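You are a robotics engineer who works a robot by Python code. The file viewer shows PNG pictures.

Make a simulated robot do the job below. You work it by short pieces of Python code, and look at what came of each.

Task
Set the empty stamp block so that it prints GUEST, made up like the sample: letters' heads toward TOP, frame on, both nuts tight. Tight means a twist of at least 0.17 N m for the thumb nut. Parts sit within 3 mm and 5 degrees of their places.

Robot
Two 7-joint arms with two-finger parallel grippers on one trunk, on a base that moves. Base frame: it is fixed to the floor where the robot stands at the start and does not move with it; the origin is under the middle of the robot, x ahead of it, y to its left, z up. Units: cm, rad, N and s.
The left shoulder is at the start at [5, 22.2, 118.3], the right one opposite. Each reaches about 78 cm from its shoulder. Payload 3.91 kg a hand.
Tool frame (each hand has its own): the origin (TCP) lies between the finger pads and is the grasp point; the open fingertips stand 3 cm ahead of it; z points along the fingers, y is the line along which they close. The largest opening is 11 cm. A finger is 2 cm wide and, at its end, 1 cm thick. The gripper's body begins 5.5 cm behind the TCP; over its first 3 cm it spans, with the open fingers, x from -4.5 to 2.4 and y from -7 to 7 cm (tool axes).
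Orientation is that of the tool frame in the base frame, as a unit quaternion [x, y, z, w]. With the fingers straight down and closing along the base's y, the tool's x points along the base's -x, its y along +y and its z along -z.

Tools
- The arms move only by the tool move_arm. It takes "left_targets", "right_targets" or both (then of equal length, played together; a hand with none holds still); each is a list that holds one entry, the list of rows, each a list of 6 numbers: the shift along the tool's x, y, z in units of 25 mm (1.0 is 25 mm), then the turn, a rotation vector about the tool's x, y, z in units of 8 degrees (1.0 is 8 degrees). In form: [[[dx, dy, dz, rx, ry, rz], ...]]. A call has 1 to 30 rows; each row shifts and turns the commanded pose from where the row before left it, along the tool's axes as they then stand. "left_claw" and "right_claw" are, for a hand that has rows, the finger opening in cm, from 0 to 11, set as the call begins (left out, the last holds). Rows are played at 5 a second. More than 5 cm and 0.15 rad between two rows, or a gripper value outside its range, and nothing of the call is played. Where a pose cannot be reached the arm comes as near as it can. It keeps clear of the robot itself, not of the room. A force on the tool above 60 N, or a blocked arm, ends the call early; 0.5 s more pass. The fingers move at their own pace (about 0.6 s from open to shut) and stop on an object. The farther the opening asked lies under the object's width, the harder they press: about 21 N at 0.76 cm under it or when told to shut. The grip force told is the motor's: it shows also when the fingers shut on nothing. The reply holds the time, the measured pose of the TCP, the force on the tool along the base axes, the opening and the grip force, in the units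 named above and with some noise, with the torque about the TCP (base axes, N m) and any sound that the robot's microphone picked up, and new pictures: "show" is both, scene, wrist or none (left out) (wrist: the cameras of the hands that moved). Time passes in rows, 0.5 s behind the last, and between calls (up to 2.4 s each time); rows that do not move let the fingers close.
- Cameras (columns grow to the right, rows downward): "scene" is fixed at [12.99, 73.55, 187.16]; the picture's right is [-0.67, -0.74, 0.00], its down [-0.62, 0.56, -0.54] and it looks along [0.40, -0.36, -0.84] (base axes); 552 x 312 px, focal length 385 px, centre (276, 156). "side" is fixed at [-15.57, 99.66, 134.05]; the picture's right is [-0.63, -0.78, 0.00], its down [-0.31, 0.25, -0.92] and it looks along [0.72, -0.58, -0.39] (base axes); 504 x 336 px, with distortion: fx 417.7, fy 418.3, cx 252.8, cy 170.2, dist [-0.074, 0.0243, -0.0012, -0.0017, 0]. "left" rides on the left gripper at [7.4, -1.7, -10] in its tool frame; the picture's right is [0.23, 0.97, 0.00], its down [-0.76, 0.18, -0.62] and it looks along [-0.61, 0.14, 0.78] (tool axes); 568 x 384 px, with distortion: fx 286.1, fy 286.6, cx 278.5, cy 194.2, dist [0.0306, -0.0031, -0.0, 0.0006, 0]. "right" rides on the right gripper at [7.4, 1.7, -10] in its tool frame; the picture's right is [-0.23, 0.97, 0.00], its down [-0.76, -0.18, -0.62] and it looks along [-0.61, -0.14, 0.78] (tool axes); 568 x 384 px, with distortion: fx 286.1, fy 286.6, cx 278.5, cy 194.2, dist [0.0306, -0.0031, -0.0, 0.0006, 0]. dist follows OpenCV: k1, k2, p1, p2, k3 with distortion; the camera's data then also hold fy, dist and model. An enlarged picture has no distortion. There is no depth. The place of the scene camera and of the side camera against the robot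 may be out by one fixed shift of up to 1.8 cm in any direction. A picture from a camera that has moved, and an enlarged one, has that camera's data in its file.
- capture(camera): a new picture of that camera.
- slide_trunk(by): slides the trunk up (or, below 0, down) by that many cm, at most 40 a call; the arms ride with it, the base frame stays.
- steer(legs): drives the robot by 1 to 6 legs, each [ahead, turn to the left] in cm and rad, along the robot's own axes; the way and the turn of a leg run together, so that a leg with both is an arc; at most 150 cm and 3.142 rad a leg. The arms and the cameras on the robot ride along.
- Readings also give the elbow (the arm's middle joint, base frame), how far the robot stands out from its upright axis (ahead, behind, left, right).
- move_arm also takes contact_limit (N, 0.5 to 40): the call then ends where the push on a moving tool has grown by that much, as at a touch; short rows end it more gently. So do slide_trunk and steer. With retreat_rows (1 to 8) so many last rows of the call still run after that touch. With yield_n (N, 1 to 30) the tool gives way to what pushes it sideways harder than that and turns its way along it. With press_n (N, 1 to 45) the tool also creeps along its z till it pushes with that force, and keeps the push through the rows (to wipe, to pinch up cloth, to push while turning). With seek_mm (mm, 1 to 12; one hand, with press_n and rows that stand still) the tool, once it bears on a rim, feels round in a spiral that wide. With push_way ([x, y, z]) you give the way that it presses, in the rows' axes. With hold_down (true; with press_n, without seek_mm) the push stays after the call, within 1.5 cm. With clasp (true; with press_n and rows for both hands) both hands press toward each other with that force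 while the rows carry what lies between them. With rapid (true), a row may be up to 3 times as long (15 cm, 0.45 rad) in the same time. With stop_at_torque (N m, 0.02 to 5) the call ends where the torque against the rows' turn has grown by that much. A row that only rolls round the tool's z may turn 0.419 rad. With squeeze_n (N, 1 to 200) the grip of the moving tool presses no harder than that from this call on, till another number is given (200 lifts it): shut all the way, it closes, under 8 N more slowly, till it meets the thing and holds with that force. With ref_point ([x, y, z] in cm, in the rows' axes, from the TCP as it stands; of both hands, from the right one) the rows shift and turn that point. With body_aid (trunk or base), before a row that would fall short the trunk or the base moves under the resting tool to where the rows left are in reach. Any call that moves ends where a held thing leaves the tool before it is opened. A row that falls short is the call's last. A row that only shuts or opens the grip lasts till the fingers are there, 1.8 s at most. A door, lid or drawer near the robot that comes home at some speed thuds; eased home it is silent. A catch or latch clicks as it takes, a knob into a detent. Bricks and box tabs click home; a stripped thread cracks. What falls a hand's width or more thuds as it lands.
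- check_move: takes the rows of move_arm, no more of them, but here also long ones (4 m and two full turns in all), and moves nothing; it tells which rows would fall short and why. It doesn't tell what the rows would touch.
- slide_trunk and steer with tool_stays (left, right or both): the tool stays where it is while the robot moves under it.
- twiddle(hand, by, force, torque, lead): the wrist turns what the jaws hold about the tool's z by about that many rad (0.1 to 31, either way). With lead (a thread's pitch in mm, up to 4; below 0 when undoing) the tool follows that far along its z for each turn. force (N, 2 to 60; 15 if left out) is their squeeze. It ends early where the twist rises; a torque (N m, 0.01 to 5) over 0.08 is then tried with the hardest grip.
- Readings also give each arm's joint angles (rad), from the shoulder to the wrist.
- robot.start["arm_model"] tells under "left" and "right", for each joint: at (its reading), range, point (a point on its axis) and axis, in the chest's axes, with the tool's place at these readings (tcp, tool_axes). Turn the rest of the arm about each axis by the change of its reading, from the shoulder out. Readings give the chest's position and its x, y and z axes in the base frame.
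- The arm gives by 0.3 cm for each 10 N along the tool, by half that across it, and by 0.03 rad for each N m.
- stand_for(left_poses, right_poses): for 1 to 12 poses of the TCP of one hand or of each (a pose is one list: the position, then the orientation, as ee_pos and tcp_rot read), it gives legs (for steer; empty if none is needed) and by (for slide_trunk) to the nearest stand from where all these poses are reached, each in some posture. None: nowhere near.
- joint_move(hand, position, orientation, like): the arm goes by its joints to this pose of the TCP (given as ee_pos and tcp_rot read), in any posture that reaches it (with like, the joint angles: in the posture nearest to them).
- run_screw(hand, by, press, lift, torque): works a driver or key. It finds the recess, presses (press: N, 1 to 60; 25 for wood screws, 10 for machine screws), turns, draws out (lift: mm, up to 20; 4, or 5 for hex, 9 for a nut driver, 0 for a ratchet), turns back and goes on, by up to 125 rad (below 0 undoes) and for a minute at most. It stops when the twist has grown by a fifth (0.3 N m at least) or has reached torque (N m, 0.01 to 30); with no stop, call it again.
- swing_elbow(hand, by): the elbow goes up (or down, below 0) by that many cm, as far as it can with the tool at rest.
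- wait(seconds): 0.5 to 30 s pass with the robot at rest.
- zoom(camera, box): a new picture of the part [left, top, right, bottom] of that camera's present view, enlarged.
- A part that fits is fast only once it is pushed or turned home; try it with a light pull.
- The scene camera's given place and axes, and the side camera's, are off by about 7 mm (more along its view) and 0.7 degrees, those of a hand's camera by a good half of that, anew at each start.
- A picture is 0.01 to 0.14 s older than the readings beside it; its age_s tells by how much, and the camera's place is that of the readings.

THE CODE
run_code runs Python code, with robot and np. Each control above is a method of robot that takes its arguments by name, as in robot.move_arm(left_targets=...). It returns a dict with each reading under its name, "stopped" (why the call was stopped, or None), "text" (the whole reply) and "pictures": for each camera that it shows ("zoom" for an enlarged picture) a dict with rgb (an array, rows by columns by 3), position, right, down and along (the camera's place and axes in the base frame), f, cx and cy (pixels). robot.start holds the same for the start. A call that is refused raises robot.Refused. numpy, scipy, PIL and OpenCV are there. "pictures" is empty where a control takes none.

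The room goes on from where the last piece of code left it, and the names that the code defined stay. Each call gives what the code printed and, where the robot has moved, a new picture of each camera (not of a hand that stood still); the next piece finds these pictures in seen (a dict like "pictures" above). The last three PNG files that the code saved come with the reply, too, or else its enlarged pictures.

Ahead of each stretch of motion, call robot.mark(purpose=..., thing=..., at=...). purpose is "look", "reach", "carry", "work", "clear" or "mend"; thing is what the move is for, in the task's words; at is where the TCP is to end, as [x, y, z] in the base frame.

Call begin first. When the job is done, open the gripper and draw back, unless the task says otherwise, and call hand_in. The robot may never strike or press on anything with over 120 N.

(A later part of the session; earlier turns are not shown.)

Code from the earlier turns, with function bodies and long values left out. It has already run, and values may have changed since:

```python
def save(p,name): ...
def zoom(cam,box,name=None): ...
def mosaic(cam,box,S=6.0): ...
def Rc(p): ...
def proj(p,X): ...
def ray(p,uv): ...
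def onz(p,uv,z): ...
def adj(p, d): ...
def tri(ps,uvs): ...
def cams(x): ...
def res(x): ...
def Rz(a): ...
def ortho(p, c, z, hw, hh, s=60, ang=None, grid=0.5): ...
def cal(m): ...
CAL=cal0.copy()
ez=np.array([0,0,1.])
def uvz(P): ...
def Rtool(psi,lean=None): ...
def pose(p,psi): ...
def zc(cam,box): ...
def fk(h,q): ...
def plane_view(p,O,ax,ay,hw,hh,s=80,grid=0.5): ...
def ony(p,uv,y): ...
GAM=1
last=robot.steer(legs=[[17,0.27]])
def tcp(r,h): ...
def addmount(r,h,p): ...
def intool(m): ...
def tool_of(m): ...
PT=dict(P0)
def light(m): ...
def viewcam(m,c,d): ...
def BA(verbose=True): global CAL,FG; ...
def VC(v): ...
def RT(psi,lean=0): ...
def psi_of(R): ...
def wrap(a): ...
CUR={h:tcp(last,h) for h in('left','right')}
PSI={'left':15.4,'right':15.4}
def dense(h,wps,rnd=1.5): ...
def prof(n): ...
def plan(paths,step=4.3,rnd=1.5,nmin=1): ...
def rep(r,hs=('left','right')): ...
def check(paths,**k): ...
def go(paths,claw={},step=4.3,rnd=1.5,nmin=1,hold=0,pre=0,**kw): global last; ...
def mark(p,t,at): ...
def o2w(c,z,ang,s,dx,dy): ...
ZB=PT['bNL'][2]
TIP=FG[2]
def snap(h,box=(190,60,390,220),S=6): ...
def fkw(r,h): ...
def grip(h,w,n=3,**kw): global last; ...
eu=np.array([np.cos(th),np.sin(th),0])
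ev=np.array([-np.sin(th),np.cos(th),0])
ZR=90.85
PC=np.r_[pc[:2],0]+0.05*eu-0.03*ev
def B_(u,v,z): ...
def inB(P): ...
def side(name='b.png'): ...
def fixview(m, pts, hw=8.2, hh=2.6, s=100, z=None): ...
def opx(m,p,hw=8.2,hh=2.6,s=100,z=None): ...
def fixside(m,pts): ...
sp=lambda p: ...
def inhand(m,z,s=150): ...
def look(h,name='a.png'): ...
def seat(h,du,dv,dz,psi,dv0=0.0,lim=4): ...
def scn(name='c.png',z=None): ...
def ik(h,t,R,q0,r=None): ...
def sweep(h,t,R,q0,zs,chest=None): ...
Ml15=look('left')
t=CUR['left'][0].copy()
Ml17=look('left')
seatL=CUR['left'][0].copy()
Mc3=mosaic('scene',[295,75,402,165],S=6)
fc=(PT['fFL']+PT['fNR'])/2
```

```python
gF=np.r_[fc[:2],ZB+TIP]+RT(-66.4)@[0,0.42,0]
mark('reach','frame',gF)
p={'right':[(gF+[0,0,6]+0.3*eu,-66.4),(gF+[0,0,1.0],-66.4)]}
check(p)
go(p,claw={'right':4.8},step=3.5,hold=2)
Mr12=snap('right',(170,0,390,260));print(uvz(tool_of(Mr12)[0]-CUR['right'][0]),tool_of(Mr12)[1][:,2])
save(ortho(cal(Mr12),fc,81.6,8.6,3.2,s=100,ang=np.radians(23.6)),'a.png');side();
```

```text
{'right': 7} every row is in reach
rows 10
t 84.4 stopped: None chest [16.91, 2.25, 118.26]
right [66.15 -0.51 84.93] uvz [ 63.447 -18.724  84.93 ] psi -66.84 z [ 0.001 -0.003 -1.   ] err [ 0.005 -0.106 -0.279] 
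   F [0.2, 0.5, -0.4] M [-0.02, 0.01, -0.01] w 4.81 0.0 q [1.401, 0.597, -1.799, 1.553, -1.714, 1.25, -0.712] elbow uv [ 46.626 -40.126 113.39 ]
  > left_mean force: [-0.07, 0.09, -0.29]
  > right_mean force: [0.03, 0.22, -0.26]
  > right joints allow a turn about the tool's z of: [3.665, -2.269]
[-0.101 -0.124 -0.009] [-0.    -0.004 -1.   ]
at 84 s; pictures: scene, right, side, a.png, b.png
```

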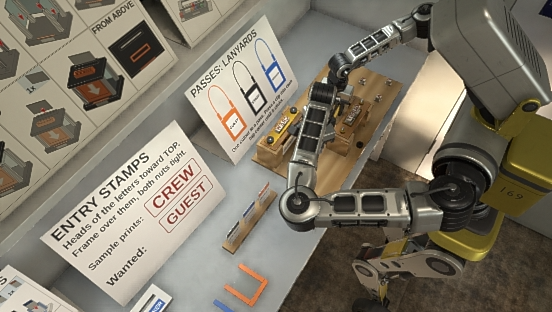

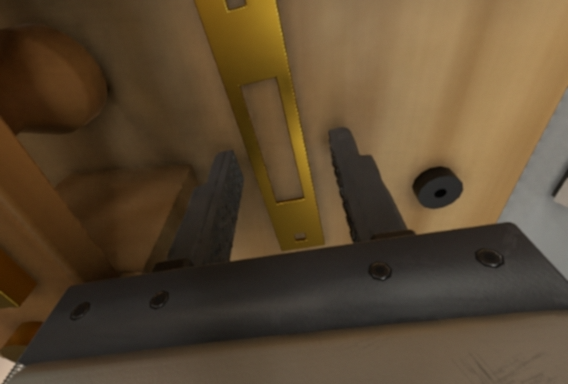

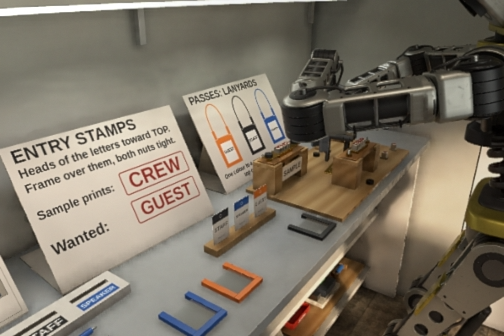

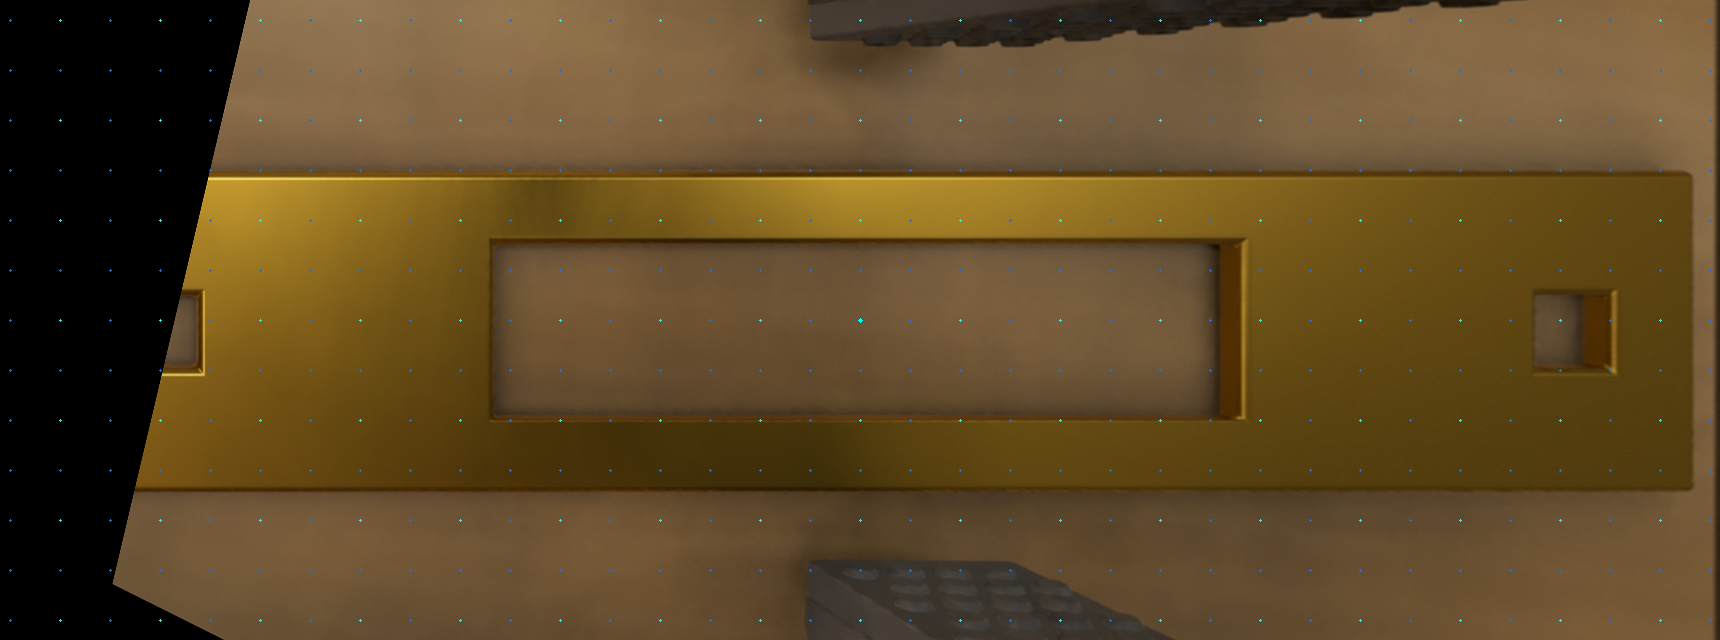

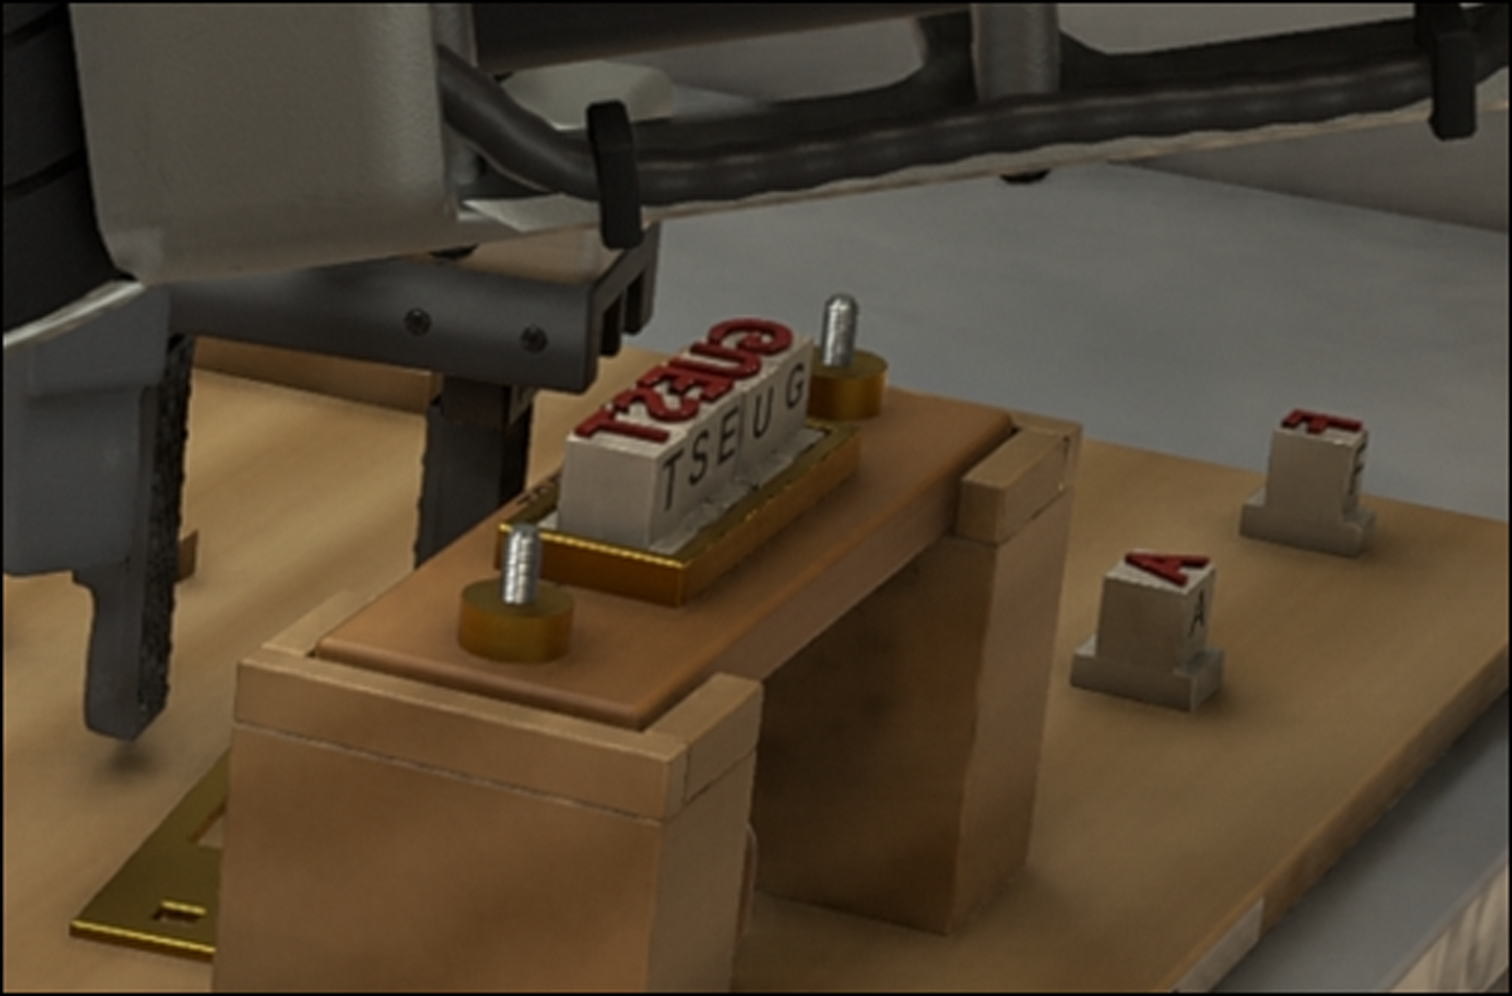

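```python
def touch(h,d,step=0.15,lim=3,psi=None):
    t,R=CUR[h][0].copy(),CUR[h][1].copy();a=tcp(last,h)[0]
    go({h:[(t+d,PSI[h] if psi is None else psi,None)]},step=step,contact_limit=lim,hold=1)
    if last['stopped']:
        n=np.array(d)/np.linalg.norm(d);CUR[h]=(t+n*((tcp(last,h)[0]-t)@n),R)
    print('went',uvz(tcp(last,h)[0]-a))
touch('right',-1.15*ez)
Mr13=snap('right',(170,0,390,260));print(tool_of(Mr13)[0])
save(ortho(cal(Mr13),fc,81.31,8.6,3.6,s=100,ang=np.radians(23.6)),'a.png');side();
```

```text
rows 11
t 86.8 stopped: stopped in row 9 (right hand): the force on the tool changed by as much as was asked; the commanded pose now lies on the row's line, as far along as the tool got chest [16.91, 2.25, 118.26]
right [66.1  -0.58 84.26] uvz [ 63.38  -18.777  84.26 ] psi -66.74 z [ 0.001 -0.003 -1.   ] err [0. 0. 0.] 
   F [-0.4, 0.5, 0.5] M [0.02, 0.04, -0.02] w 4.81 0.1 q [1.386, 0.595, -1.803, 1.539, -1.723, 1.236, -0.719] elbow uv [ 46.637 -39.942 112.98 ]
  > right joints allow a turn about the tool's z of: [3.665, -2.269]
  > stopped in row 9 (right hand): the force on the tool changed by as much as was asked; the commanded pose now lies on the row's line, as far along as the tool got
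went [-0.067 -0.054 -0.67 ]
[66.117 -0.487 84.192]
at 87 s; pictures: scene, right, side, a.png, b.png
```

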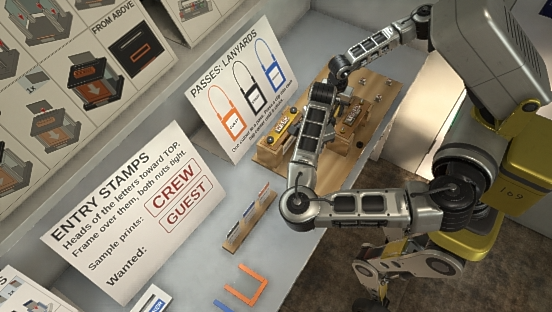

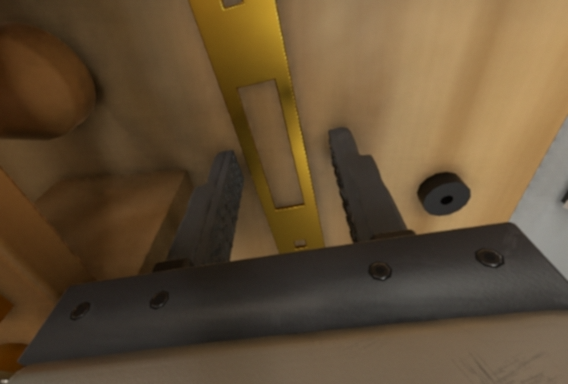

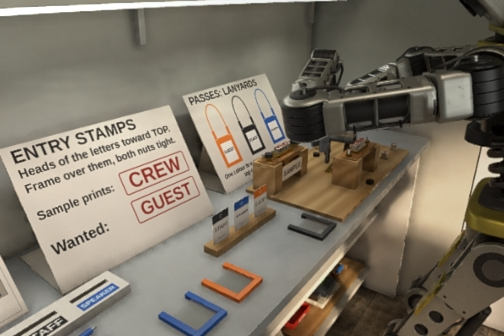

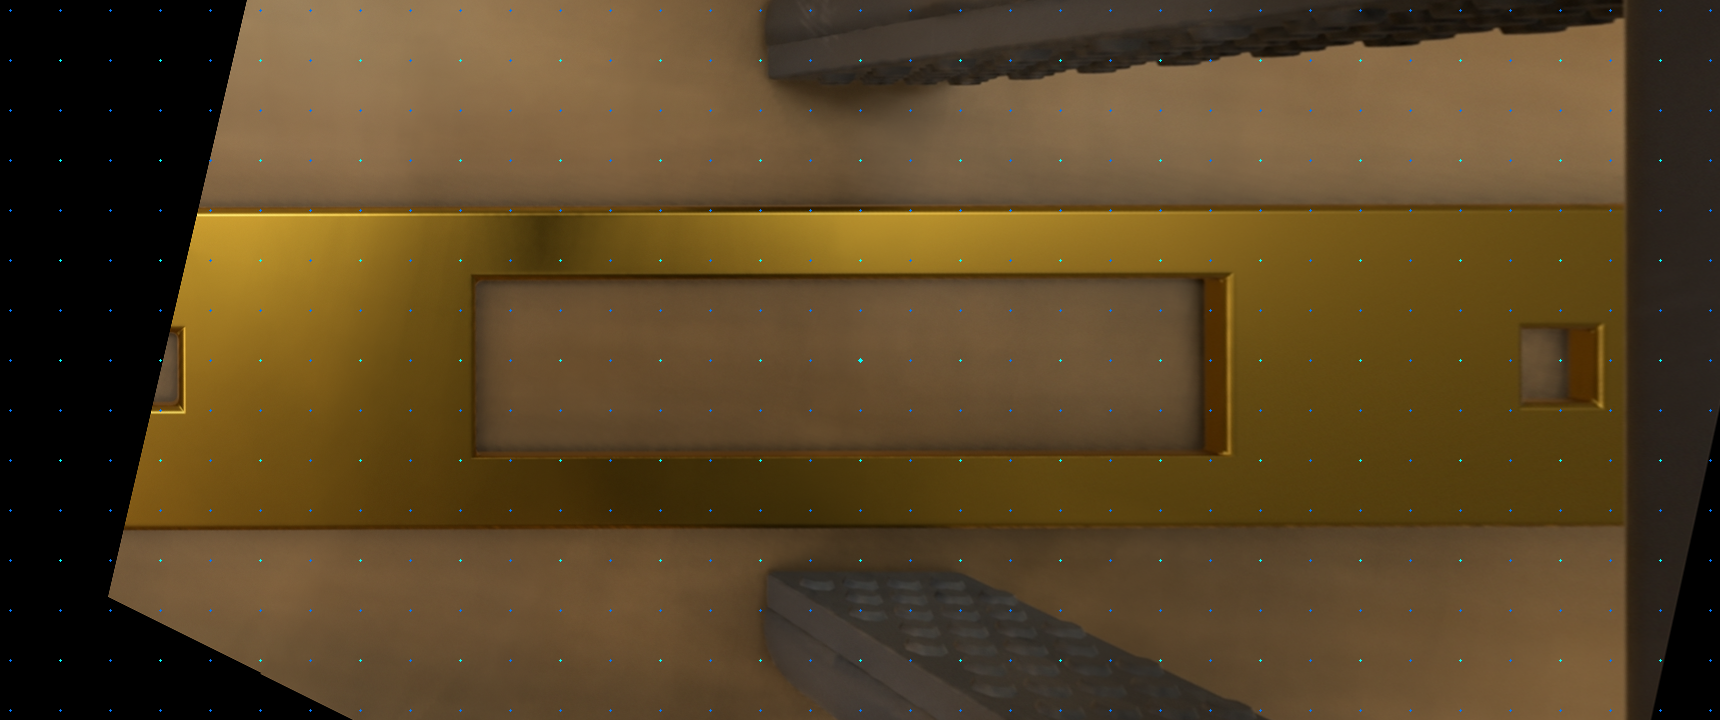

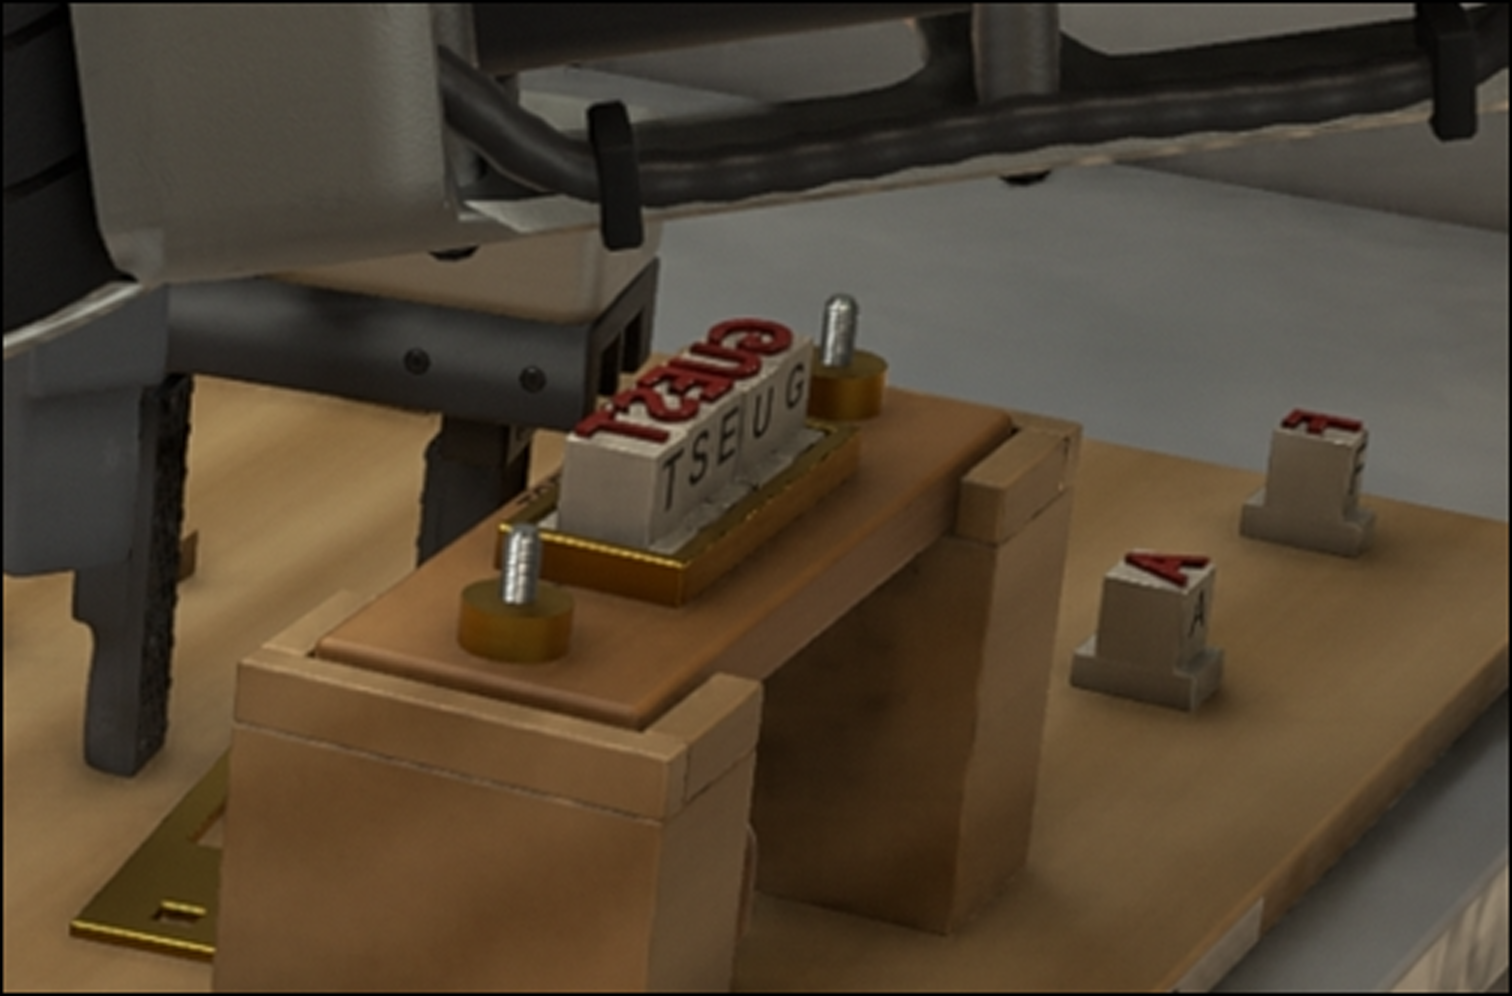

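```python
go({'right':[(CUR['right'][0]-0.1*ez,-66.4,None)]},step=0.3,hold=5,claw={'right':0})
Mr14=snap('right',(170,0,390,260));print(tool_of(Mr14)[0])
t,R=tool_of(Mr14)
save(ortho(cal(Mr14),t,81.6,8.6,3.0,s=100,ang=np.radians(psi_of(R)+90)),'a.png')
```

```text
rows 6
t 88.0 stopped: None chest [16.89, 2.24, 118.26]
right [66.   -0.63 84.1 ] uvz [ 63.27  -18.798  84.1  ] psi -66.84 z [ 0.002 -0.001 -1.   ] err [-0.145 -0.226 -0.06 ] 
   F [-0.4, -0.4, 3.1] M [0.04, -0.01, -0.02] w 3.13 20.7 q [1.386, 0.595, -1.803, 1.543, -1.724, 1.234, -0.716] elbow uv [ 46.637 -39.942 112.98 ]
  > left_mean force: [-0.08, -0.19, 0.21]
  > right_mean force: [0.16, -0.63, 2.95]
  > right joints allow a turn about the tool's z of: [3.665, -2.269]
[66.15  -0.524 84.314]
at 88 s; pictures: scene, right, side, a.png
```

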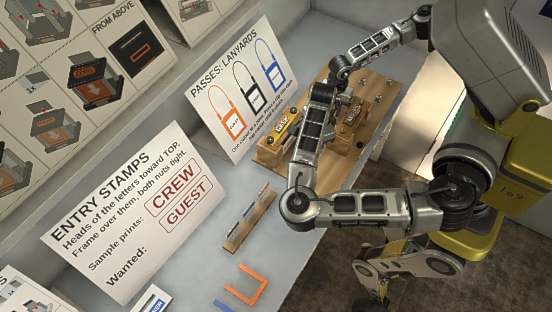

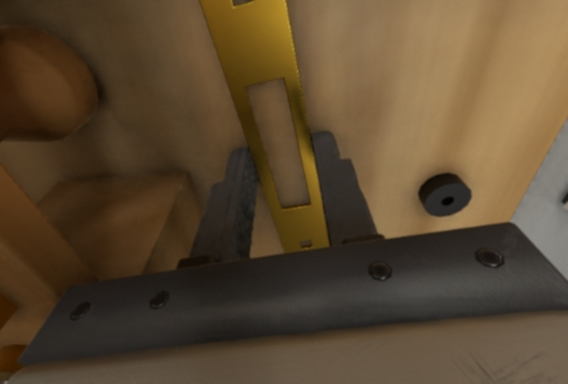

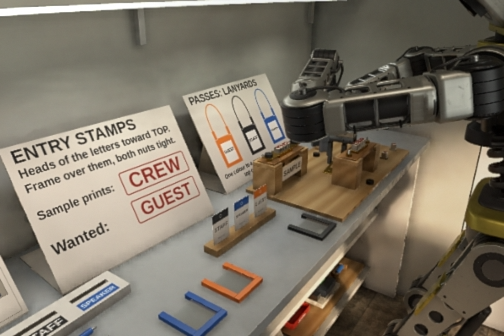

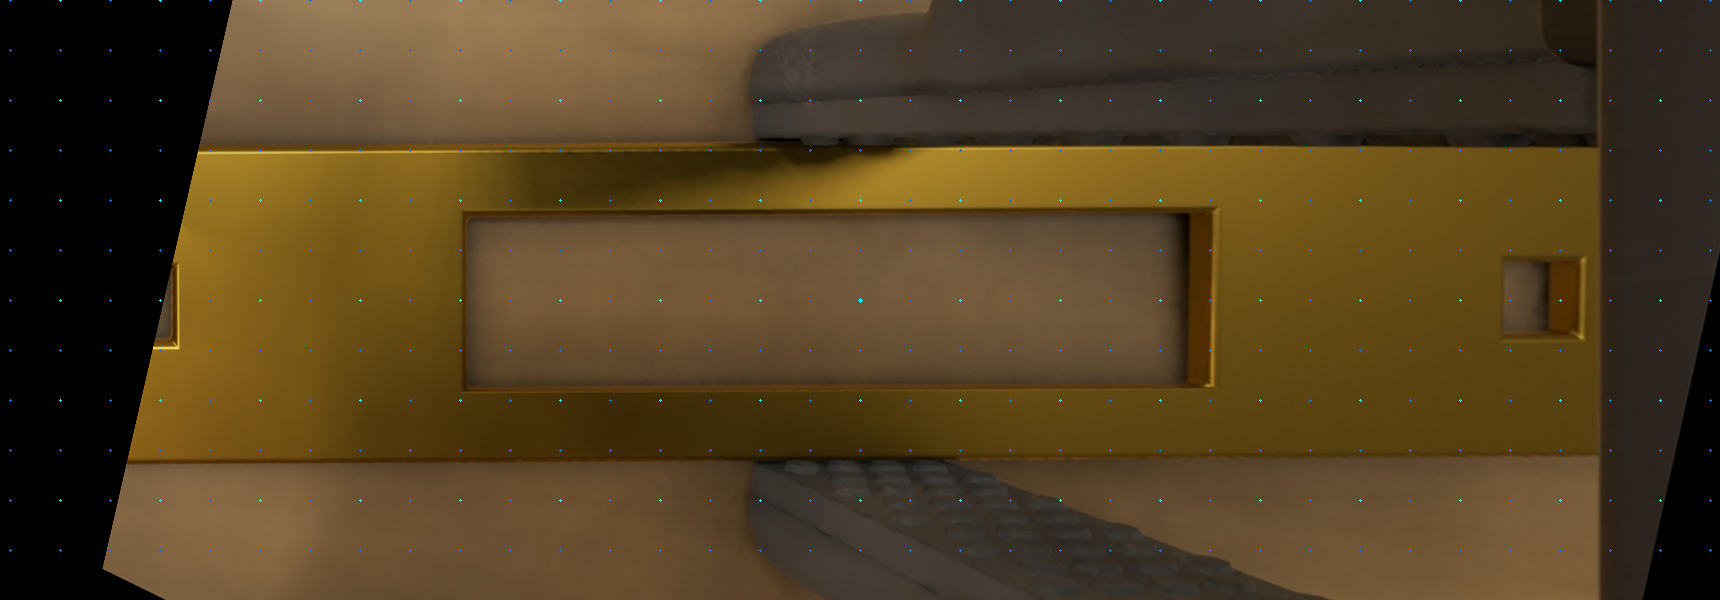

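```python
mark('carry','frame',B_(0,-0.2,ZR+TIP))
pickF=CUR['right'][0].copy()
go({'right':[(pickF+1.8*ez,-66.4,None)]},step=0.9)
Mr15=snap('right',(170,0,390,260))
def toolview(m,z,hw=8.6,hh=3.0,s=100):
    global GAM
    c=viewcam(intool(m),CAL,None);return plane_view(c,np.array([0,0,z]),np.array([-1.,0,0]),np.array([0,-1.,0]),hw,hh,s=s)
save(np.vstack([toolview(Mr14,2.65),toolview(Mr15,2.65)]),'a.png');side();
```

```text
rows 3
t 89.0 stopped: None chest [16.91, 2.24, 118.26]
right [66.02 -0.57 85.92] uvz [ 63.305 -18.745  85.92 ] psi -66.84 z [ 0.002 -0.001 -1.   ] err [-0.125 -0.166 -0.04 ] 
   F [0.6, 0.6, -0.5] M [0.03, 0.0, -0.01] w 3.13 20.9 q [1.414, 0.609, -1.789, 1.571, -1.707, 1.267, -0.71] elbow uv [ 46.595 -40.523 113.81 ]
  > right joints allow a turn about the tool's z of: [3.665, -2.269]
at 89 s; pictures: scene, right, side, a.png, b.png
```

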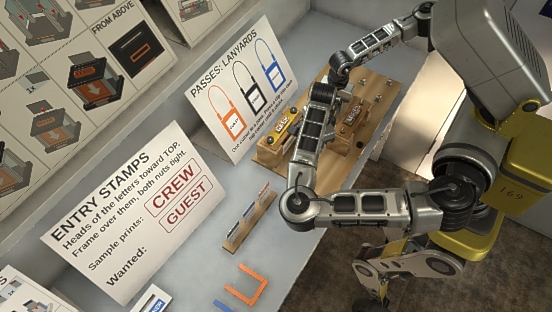

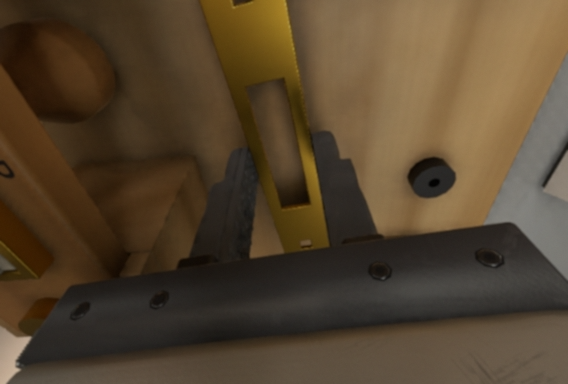

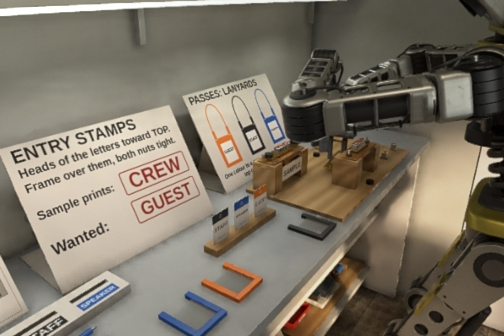

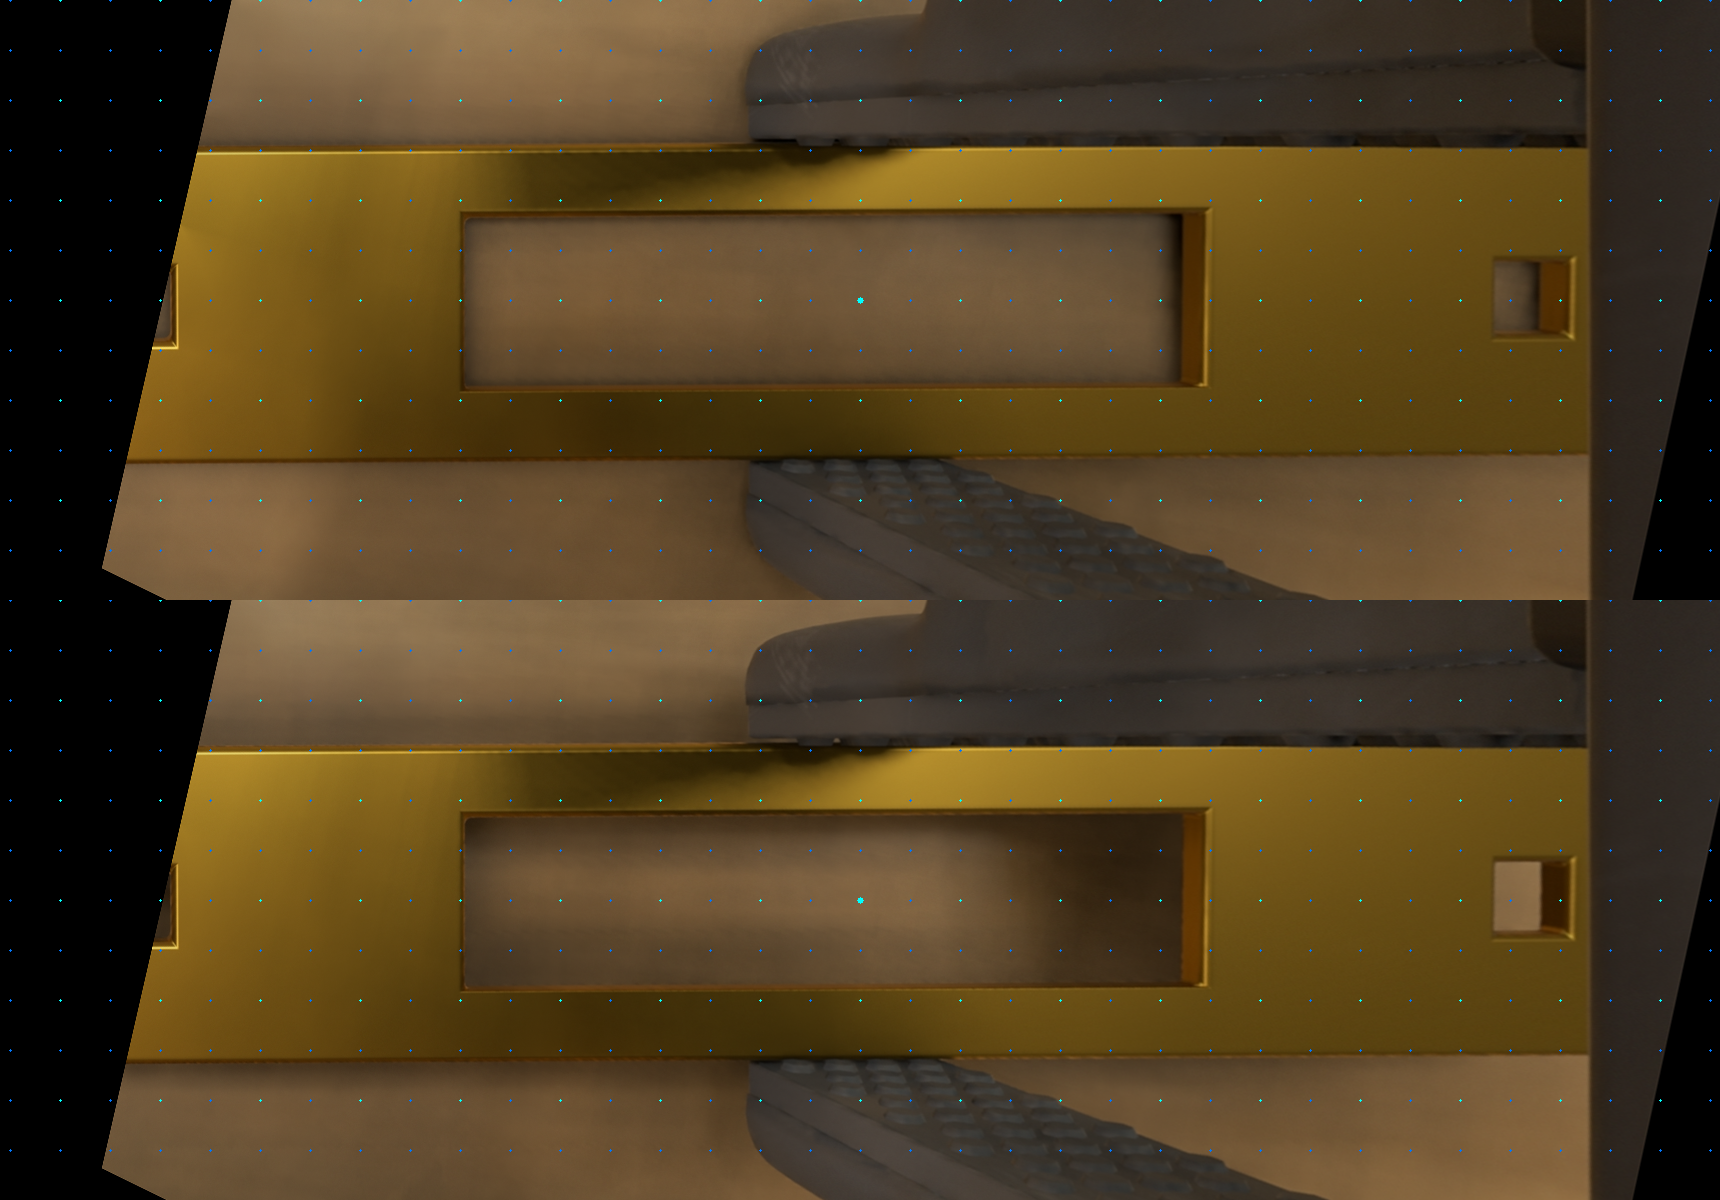

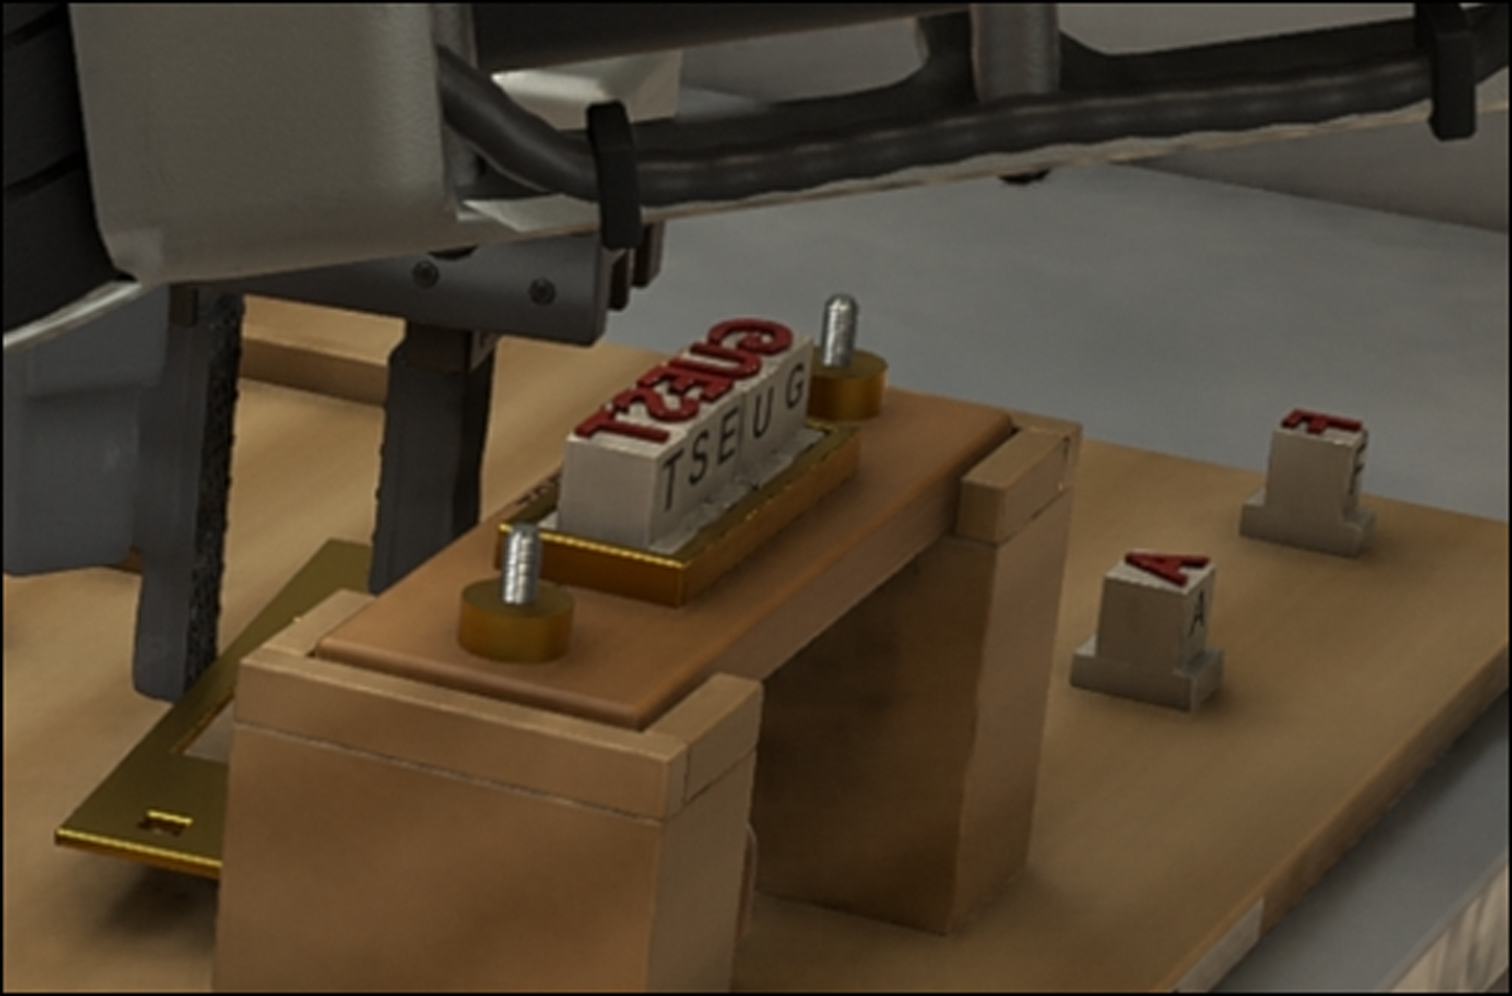

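```python
p={'right':[(pickF+11.5*ez,-69),(B_(5,-2.5,97.3),-72),(B_(0,-0.2,97.1),-74.1),(B_(0,-0.2,95.85),-74.1)]}
check(p,step=3,rnd=1.0)
go(p,step=3,rnd=1.0,hold=3)
Mr16=snap('right',(170,0,390,260));print(uvz(tool_of(Mr16)[0]-CUR['right'][0]),tool_of(Mr16)[1][:,2])
save(toolview(Mr16,2.65),'a.png');side();scn(z=92.41);
print(viewcam(intool(Mr16),CAL,None)['position'])
```

```text
{'right': 9} every row is in reach
rows 12
t 91.5 stopped: None chest [16.92, 2.24, 118.3]
right [56.12  1.49 95.91] uvz [ 54.357 -14.036  95.91 ] psi -74.40 z [-0.002 -0.003 -1.   ] err [-0.048 -0.157  0.06 ] 
   F [-0.5, 0.6, -0.8] M [0.01, -0.03, 0.0] w 3.13 20.7 q [1.59, 0.648, -1.71, 2.016, -1.613, 1.45, -0.208] elbow uv [ 46.229 -41.656 118.2  ]
  > left_mean force: [0.31, 0.26, -0.04]
  > right_mean force: [0.06, 0.13, -1.22]
  > right joints allow a turn about the tool's z of: [3.142, -2.793]
[ 0.015 -0.06   0.101] [-0.    -0.003 -1.   ]
[  7.659   1.59  -10.19 ]
at 92 s; pictures: scene, right, side, a.png, b.png, c.png
```

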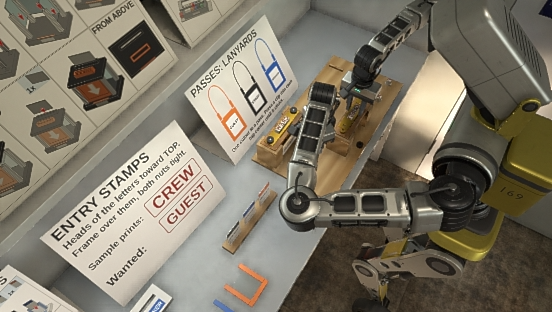

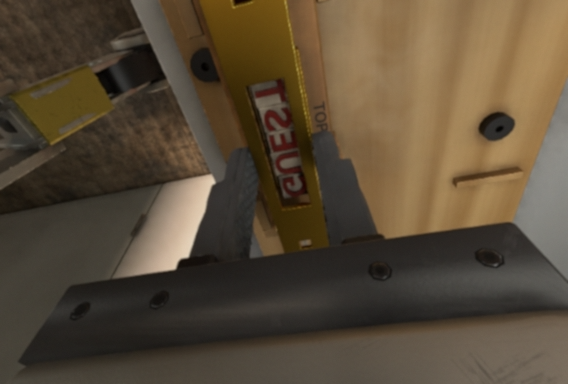

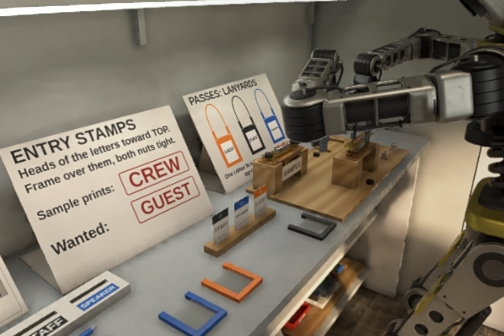

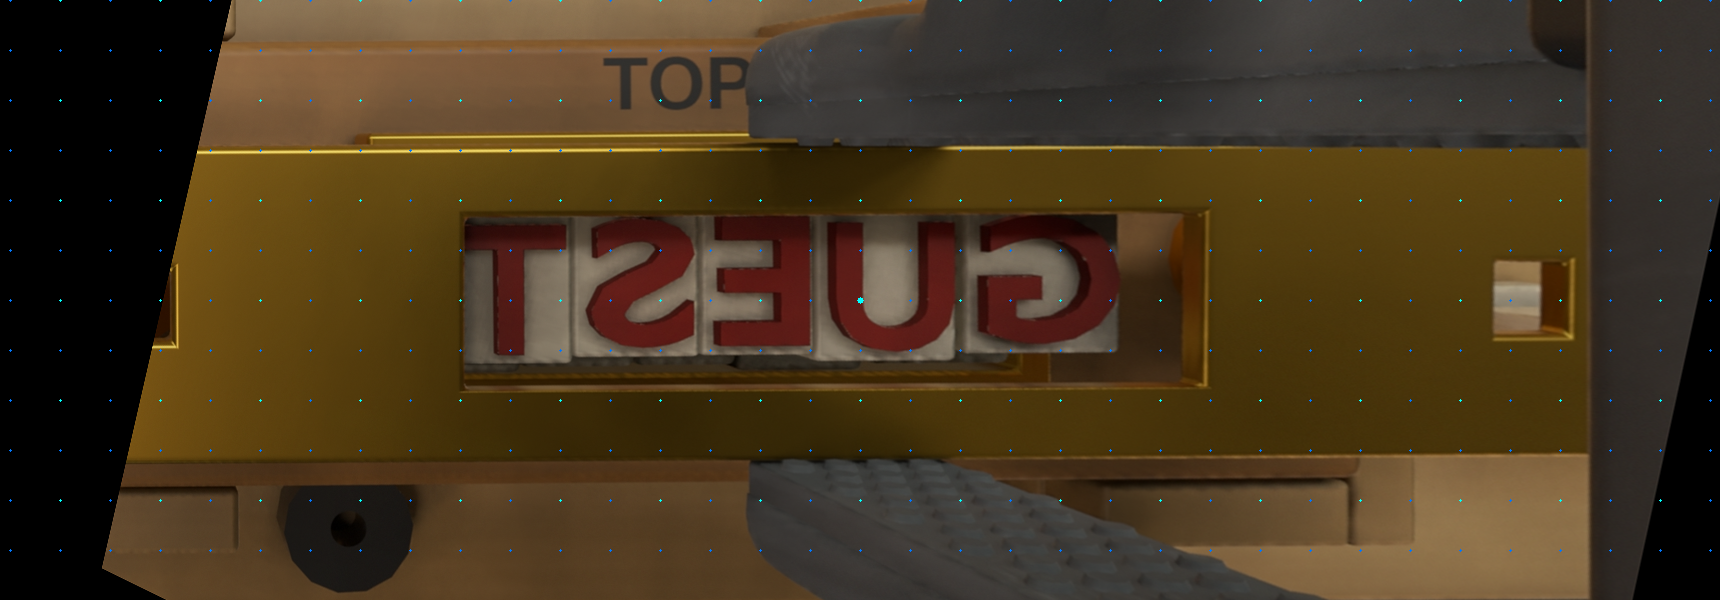

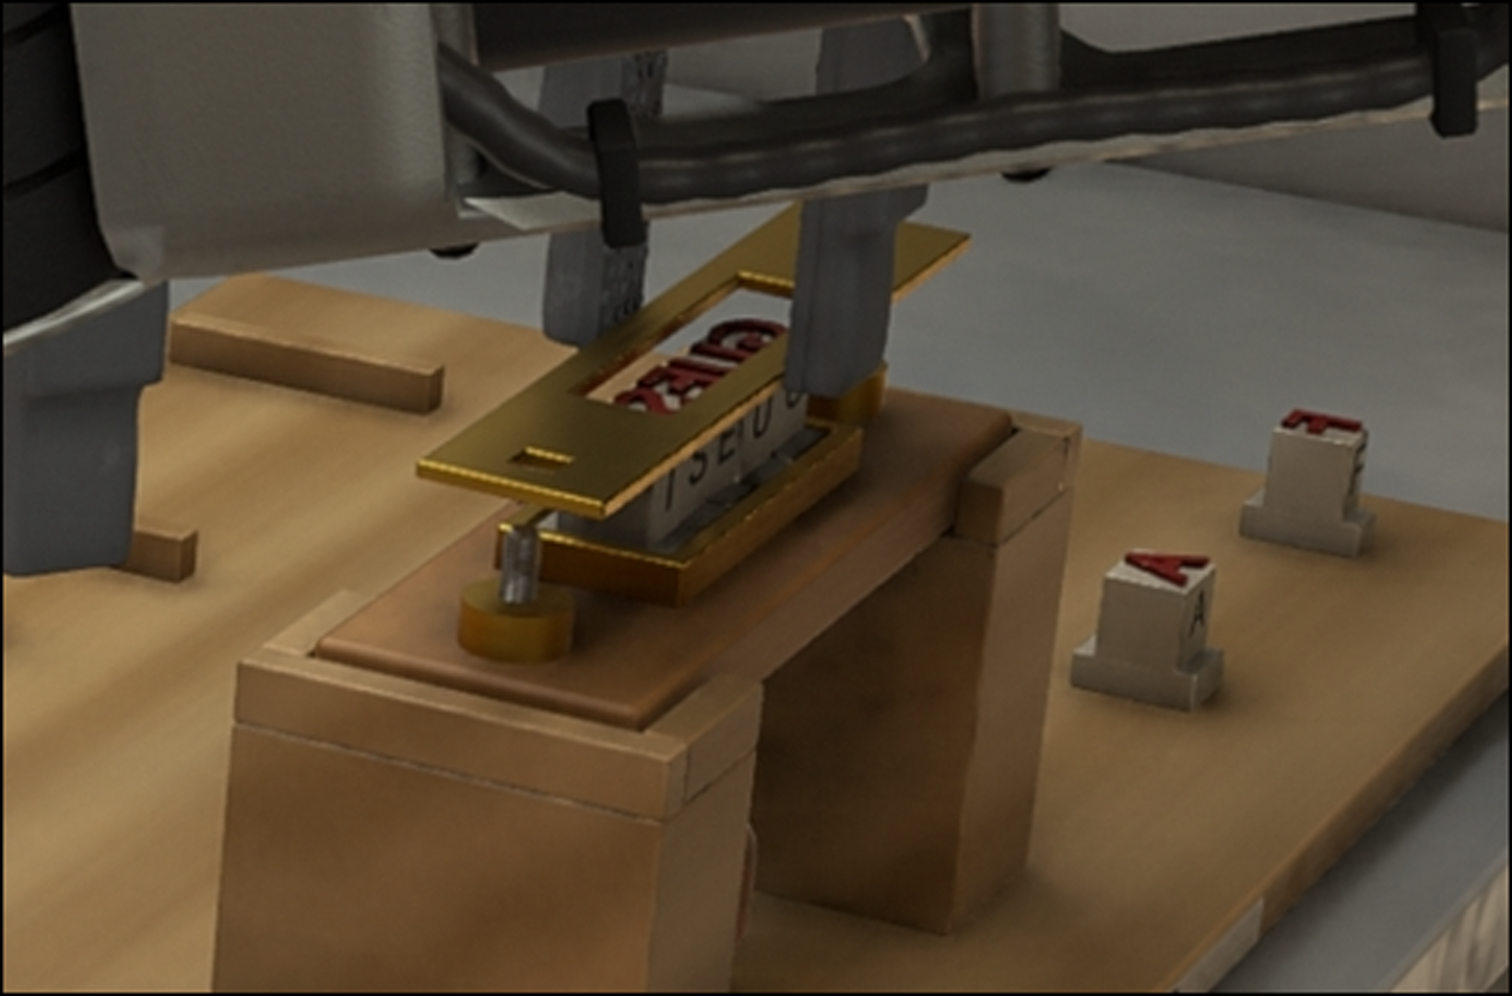

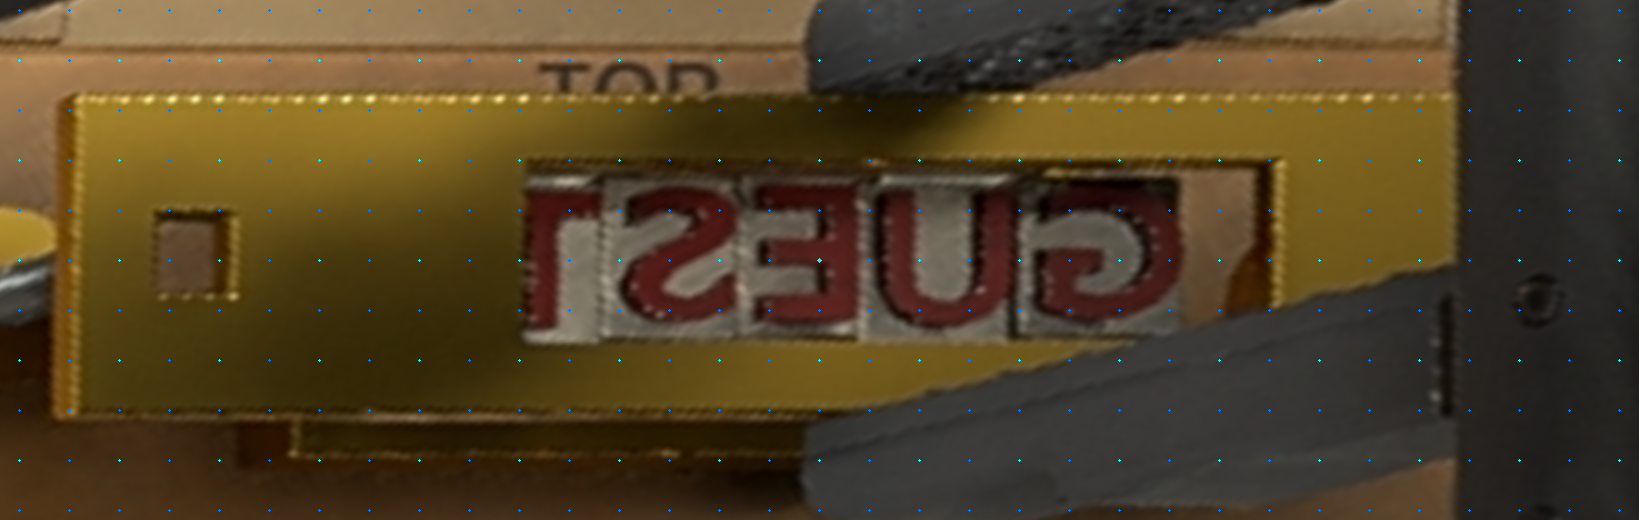

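```python
Ms11=side()
SD=fixside(Ms11,[((497,524),(1.61,4.02,ZR)),((683,564),(-1.61,4.02,ZR)),((860,428),(-1.61,-4.02,ZR)),((523,528),(0,7,92.06)),((843,297),(0,-7,92.06))])
for z in(93.15,93.25,93.35):print(z,[inB(onz(SD,sp(p),z))[:2] for p in((416,461),(605,502),(971,234))])
t=CUR['right'][0].copy()
go({'right':[(t+0.085*eu+0.11*ev-0.42*ez,-73.9)]},step=0.25,hold=3,contact_limit=3)
Mr17=snap('right',(170,0,390,260));print(uvz(tool_of(Mr17)[0]-CUR['right'][0]))
save(toolview(Mr17,2.65,hw=5.4,hh=2.0,s=150),'a.png');side();scn(z=92.41);
```

```text
side [-0.712 -1.126] [[0.2, -0.2], [0.3, -0.3], [-0.6, 0.2], [-0.0, 0.0], [0.1, 0.2]]
93.15 [array([1.543, 7.912]), array([-1.663,  7.94 ]), array([-1.669, -8.382])]
93.25 [array([1.438, 8.171]), array([-1.76 ,  8.199]), array([-1.765, -8.083])]
93.35 [array([1.334, 8.431]), array([-1.856,  8.458]), array([-1.862, -7.783])]
rows 6
t 92.9 stopped: None chest [16.91, 2.24, 118.3]
right [56.09  1.5  95.35] uvz [ 54.331 -14.019  95.35 ] psi -74.40 z [ 0.    -0.003 -1.   ] err [-0.129 -0.276 -0.08 ] 
   F [-0.4, 0.2, -0.3] M [-0.01, 0.02, 0.02] w 3.13 20.7 q [1.581, 0.644, -1.716, 2.009, -1.623, 1.445, -0.208] elbow uv [ 46.494 -41.202 118.33 ]
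  > left_mean force: [-0.13, -0.11, -0.16]
  > right_mean force: [-0.04, -0.39, -1.31]
  > right joints allow a turn about the tool's z of: [3.142, -2.793]
[-0.09  -0.202  0.093]
at 93 s; pictures: scene, right, side, a.png, b.png, c.png
```

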